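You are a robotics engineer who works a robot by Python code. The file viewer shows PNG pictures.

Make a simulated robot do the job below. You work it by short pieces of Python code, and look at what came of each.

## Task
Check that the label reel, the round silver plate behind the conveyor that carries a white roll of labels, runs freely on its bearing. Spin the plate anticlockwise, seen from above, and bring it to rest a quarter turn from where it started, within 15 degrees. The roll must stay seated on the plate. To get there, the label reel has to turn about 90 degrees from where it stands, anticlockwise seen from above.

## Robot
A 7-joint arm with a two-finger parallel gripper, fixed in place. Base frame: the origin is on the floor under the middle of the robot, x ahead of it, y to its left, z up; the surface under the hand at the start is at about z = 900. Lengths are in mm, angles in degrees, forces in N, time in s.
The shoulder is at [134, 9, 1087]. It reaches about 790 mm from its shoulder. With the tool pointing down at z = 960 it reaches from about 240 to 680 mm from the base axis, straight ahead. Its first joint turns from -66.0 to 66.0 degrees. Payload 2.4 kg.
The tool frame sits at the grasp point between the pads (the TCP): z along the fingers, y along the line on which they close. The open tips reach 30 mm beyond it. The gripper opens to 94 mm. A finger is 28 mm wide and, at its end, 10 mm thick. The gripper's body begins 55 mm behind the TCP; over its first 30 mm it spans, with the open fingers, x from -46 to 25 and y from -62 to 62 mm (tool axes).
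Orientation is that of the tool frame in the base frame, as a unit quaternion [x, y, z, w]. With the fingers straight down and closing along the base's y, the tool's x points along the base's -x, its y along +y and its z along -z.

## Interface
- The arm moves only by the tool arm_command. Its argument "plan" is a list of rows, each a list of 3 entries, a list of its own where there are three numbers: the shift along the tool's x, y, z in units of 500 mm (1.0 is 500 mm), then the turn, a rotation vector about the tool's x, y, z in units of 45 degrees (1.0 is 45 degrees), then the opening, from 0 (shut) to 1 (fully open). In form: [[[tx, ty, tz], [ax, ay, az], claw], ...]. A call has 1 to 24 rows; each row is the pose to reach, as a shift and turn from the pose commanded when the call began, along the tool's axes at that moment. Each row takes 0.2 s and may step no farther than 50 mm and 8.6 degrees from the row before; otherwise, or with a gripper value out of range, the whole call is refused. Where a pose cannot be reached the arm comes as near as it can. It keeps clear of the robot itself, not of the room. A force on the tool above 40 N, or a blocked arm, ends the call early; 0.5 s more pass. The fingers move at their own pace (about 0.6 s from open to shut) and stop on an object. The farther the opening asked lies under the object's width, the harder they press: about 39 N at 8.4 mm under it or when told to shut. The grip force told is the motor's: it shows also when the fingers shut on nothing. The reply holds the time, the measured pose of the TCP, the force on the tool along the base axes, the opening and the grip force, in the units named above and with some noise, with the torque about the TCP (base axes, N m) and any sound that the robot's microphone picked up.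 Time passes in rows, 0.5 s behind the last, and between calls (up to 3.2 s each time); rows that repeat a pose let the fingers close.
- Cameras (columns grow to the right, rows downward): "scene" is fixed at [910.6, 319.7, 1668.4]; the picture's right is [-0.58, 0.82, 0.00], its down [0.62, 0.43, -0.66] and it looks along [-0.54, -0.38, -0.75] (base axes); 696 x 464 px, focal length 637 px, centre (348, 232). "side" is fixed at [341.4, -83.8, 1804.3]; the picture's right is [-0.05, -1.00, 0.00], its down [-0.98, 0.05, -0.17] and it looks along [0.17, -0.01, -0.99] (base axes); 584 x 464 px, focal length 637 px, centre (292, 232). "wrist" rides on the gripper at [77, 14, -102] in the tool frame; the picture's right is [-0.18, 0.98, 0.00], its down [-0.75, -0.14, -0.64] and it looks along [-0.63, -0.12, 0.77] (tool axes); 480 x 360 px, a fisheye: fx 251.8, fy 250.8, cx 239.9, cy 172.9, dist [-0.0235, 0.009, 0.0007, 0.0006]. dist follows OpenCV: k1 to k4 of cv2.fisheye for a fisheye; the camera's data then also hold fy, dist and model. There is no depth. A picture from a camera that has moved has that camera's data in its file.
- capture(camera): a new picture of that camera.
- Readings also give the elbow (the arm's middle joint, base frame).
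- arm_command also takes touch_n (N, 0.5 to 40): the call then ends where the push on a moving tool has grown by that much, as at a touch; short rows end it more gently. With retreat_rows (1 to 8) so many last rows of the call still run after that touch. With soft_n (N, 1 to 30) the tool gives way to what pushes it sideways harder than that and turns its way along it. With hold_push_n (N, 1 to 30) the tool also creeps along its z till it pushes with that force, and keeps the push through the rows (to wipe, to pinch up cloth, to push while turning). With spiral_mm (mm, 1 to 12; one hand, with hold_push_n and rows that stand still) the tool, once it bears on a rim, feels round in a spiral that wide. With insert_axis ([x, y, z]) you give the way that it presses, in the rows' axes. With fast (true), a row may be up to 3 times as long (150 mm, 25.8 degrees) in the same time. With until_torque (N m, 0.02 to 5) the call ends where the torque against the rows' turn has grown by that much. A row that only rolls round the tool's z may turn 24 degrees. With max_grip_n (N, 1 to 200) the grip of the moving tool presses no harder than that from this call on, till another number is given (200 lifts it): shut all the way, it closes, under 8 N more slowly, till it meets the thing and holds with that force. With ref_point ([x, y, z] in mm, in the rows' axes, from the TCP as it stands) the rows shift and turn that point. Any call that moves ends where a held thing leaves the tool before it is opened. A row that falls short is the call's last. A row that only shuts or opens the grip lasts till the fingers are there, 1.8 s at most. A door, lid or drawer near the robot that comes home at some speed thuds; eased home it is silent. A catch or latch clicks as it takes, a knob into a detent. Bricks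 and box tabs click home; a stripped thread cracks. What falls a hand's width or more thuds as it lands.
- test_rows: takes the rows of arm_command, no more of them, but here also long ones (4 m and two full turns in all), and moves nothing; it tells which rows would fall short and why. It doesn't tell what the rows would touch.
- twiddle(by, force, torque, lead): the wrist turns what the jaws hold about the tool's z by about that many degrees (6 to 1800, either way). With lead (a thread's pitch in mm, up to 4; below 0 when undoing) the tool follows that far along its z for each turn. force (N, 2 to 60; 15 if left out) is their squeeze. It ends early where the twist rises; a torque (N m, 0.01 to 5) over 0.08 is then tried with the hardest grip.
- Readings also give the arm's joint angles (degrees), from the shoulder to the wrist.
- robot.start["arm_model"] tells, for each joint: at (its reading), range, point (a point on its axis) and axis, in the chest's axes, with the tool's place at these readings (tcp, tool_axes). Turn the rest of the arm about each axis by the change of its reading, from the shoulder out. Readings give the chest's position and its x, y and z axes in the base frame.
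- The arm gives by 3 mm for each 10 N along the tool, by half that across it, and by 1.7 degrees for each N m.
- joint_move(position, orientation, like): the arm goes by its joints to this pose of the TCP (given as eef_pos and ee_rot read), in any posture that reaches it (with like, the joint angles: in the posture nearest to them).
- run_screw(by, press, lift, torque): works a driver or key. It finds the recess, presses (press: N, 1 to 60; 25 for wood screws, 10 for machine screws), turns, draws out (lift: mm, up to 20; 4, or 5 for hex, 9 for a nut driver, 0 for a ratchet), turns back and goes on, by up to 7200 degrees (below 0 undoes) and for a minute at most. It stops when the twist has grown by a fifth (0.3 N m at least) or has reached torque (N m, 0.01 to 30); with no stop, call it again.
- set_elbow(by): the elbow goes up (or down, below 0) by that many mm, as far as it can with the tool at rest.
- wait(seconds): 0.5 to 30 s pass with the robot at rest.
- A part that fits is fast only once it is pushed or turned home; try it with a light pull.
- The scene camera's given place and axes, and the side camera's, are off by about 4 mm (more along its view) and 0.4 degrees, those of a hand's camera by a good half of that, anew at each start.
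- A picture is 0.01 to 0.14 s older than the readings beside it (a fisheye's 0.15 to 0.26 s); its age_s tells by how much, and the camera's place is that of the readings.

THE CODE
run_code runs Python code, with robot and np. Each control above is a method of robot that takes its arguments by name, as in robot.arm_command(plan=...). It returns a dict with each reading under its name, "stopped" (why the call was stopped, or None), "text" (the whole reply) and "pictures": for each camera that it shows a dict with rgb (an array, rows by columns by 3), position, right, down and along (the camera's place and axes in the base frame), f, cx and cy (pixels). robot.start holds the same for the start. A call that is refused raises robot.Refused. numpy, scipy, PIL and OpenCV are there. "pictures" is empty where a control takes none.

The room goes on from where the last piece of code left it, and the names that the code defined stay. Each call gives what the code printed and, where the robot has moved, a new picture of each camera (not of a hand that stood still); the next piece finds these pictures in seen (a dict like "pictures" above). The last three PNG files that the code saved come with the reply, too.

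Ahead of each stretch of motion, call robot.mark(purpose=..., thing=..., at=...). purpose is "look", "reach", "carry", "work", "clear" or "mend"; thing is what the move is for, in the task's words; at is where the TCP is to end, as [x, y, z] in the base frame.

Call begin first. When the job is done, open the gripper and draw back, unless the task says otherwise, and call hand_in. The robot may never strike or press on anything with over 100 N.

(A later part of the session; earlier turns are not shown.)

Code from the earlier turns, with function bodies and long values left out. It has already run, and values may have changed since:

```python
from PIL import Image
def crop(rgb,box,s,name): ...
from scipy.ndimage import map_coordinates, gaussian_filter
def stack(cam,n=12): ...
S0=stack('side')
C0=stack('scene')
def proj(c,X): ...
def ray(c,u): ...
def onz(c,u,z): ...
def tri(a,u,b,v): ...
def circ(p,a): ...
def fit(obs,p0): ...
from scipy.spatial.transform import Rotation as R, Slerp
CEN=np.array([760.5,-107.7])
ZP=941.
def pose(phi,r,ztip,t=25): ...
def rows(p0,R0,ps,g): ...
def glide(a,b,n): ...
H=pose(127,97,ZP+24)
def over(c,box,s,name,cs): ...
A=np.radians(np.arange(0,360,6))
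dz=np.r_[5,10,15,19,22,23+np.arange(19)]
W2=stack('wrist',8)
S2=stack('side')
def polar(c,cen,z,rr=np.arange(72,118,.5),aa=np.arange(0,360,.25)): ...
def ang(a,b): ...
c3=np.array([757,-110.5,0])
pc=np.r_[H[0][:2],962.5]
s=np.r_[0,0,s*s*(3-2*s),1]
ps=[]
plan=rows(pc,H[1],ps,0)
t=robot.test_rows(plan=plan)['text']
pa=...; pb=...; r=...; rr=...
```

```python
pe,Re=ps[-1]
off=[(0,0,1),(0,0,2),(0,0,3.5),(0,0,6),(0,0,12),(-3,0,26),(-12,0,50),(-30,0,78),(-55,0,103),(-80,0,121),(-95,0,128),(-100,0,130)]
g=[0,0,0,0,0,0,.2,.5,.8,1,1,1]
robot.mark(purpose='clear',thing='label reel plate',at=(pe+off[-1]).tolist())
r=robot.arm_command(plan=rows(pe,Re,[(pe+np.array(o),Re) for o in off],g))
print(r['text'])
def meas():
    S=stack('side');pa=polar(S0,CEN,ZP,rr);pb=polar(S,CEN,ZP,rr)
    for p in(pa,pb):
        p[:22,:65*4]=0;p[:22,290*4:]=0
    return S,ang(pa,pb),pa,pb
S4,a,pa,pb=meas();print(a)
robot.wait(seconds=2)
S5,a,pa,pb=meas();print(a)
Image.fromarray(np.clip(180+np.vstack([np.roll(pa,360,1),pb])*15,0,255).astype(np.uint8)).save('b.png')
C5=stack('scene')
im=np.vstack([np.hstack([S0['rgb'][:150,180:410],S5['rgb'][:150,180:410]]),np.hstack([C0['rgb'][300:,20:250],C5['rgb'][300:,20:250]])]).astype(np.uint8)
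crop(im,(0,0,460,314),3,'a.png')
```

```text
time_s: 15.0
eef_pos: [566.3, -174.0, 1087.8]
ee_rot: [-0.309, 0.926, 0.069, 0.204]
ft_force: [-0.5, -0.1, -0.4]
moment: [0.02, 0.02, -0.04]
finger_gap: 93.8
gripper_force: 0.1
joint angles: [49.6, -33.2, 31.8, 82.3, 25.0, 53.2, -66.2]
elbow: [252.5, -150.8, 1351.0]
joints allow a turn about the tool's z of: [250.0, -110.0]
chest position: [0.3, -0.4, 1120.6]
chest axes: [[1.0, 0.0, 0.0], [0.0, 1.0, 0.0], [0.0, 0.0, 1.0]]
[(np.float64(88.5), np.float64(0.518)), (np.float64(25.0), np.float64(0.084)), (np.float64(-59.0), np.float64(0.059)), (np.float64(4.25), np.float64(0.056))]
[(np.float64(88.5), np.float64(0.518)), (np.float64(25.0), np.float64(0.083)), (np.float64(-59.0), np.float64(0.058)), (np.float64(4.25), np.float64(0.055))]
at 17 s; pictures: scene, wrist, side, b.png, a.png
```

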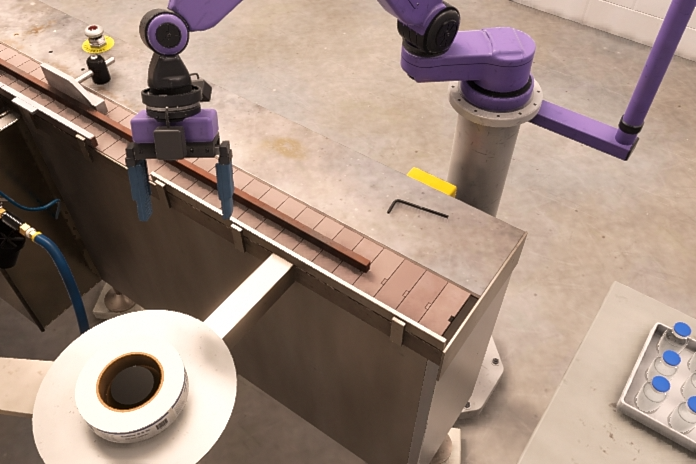

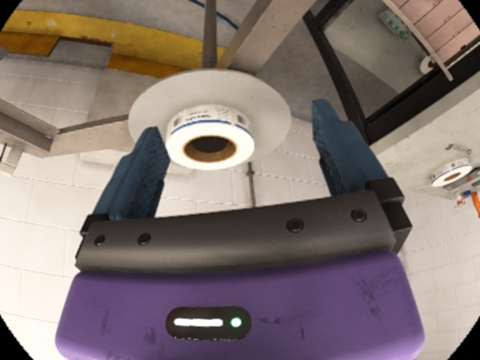

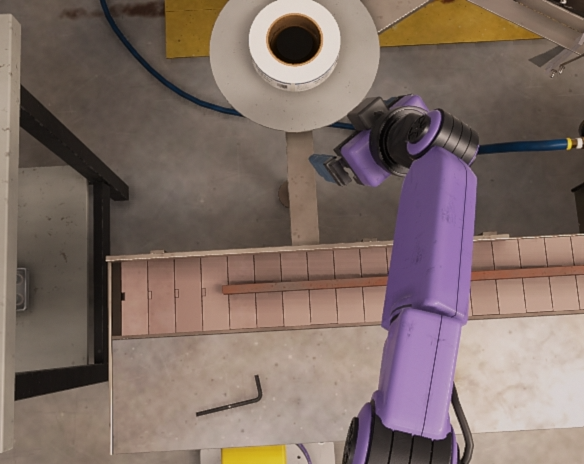

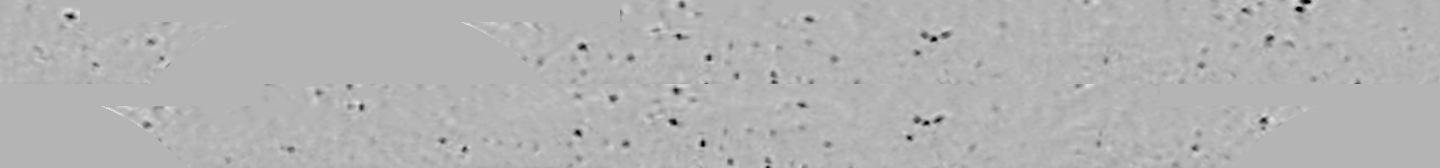

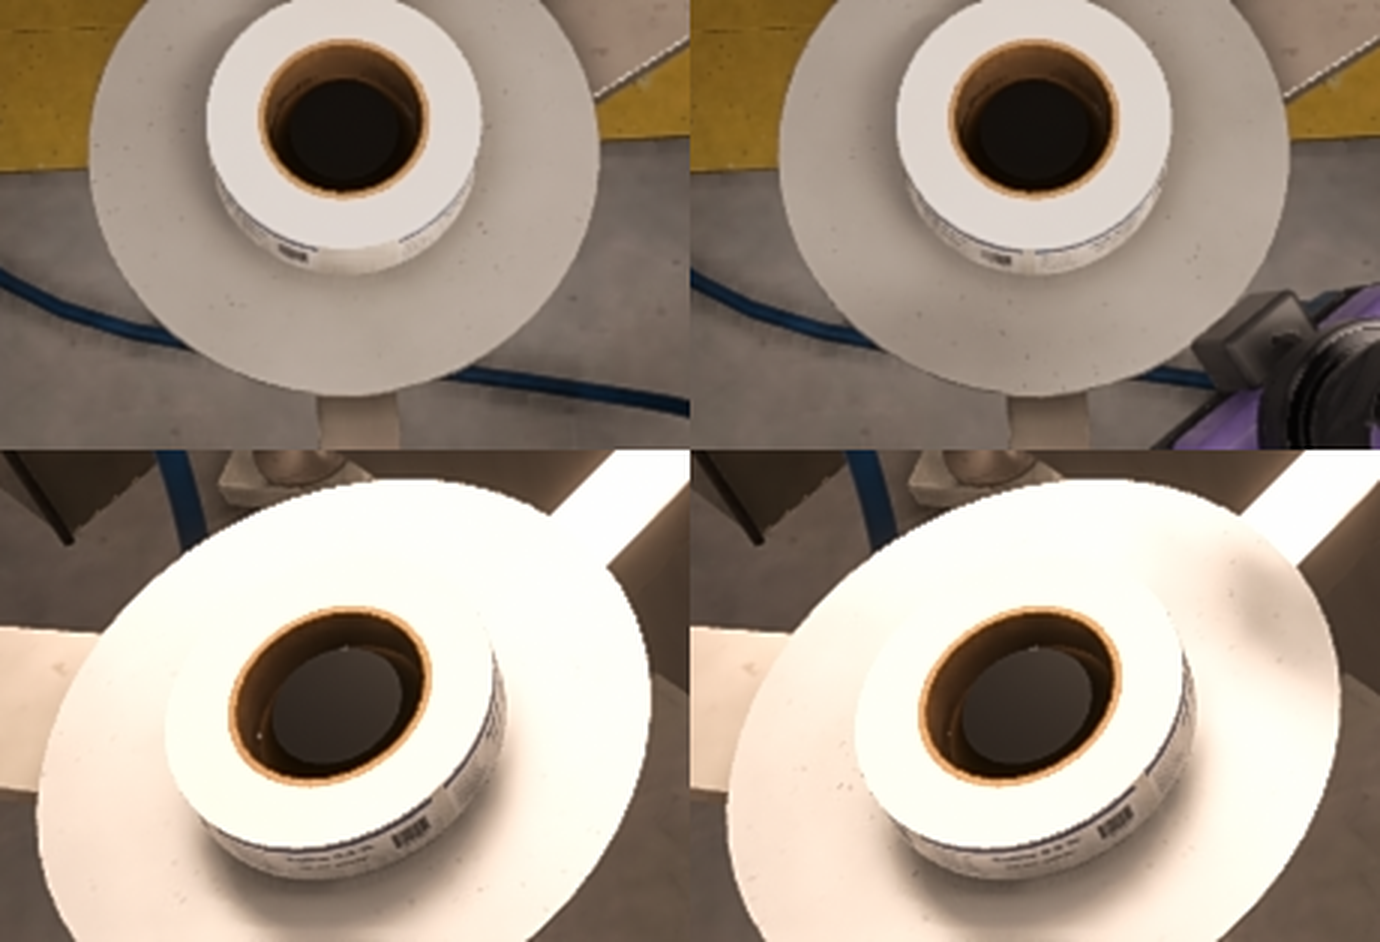

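Request:
hand_in()

```text
Handed in.
```

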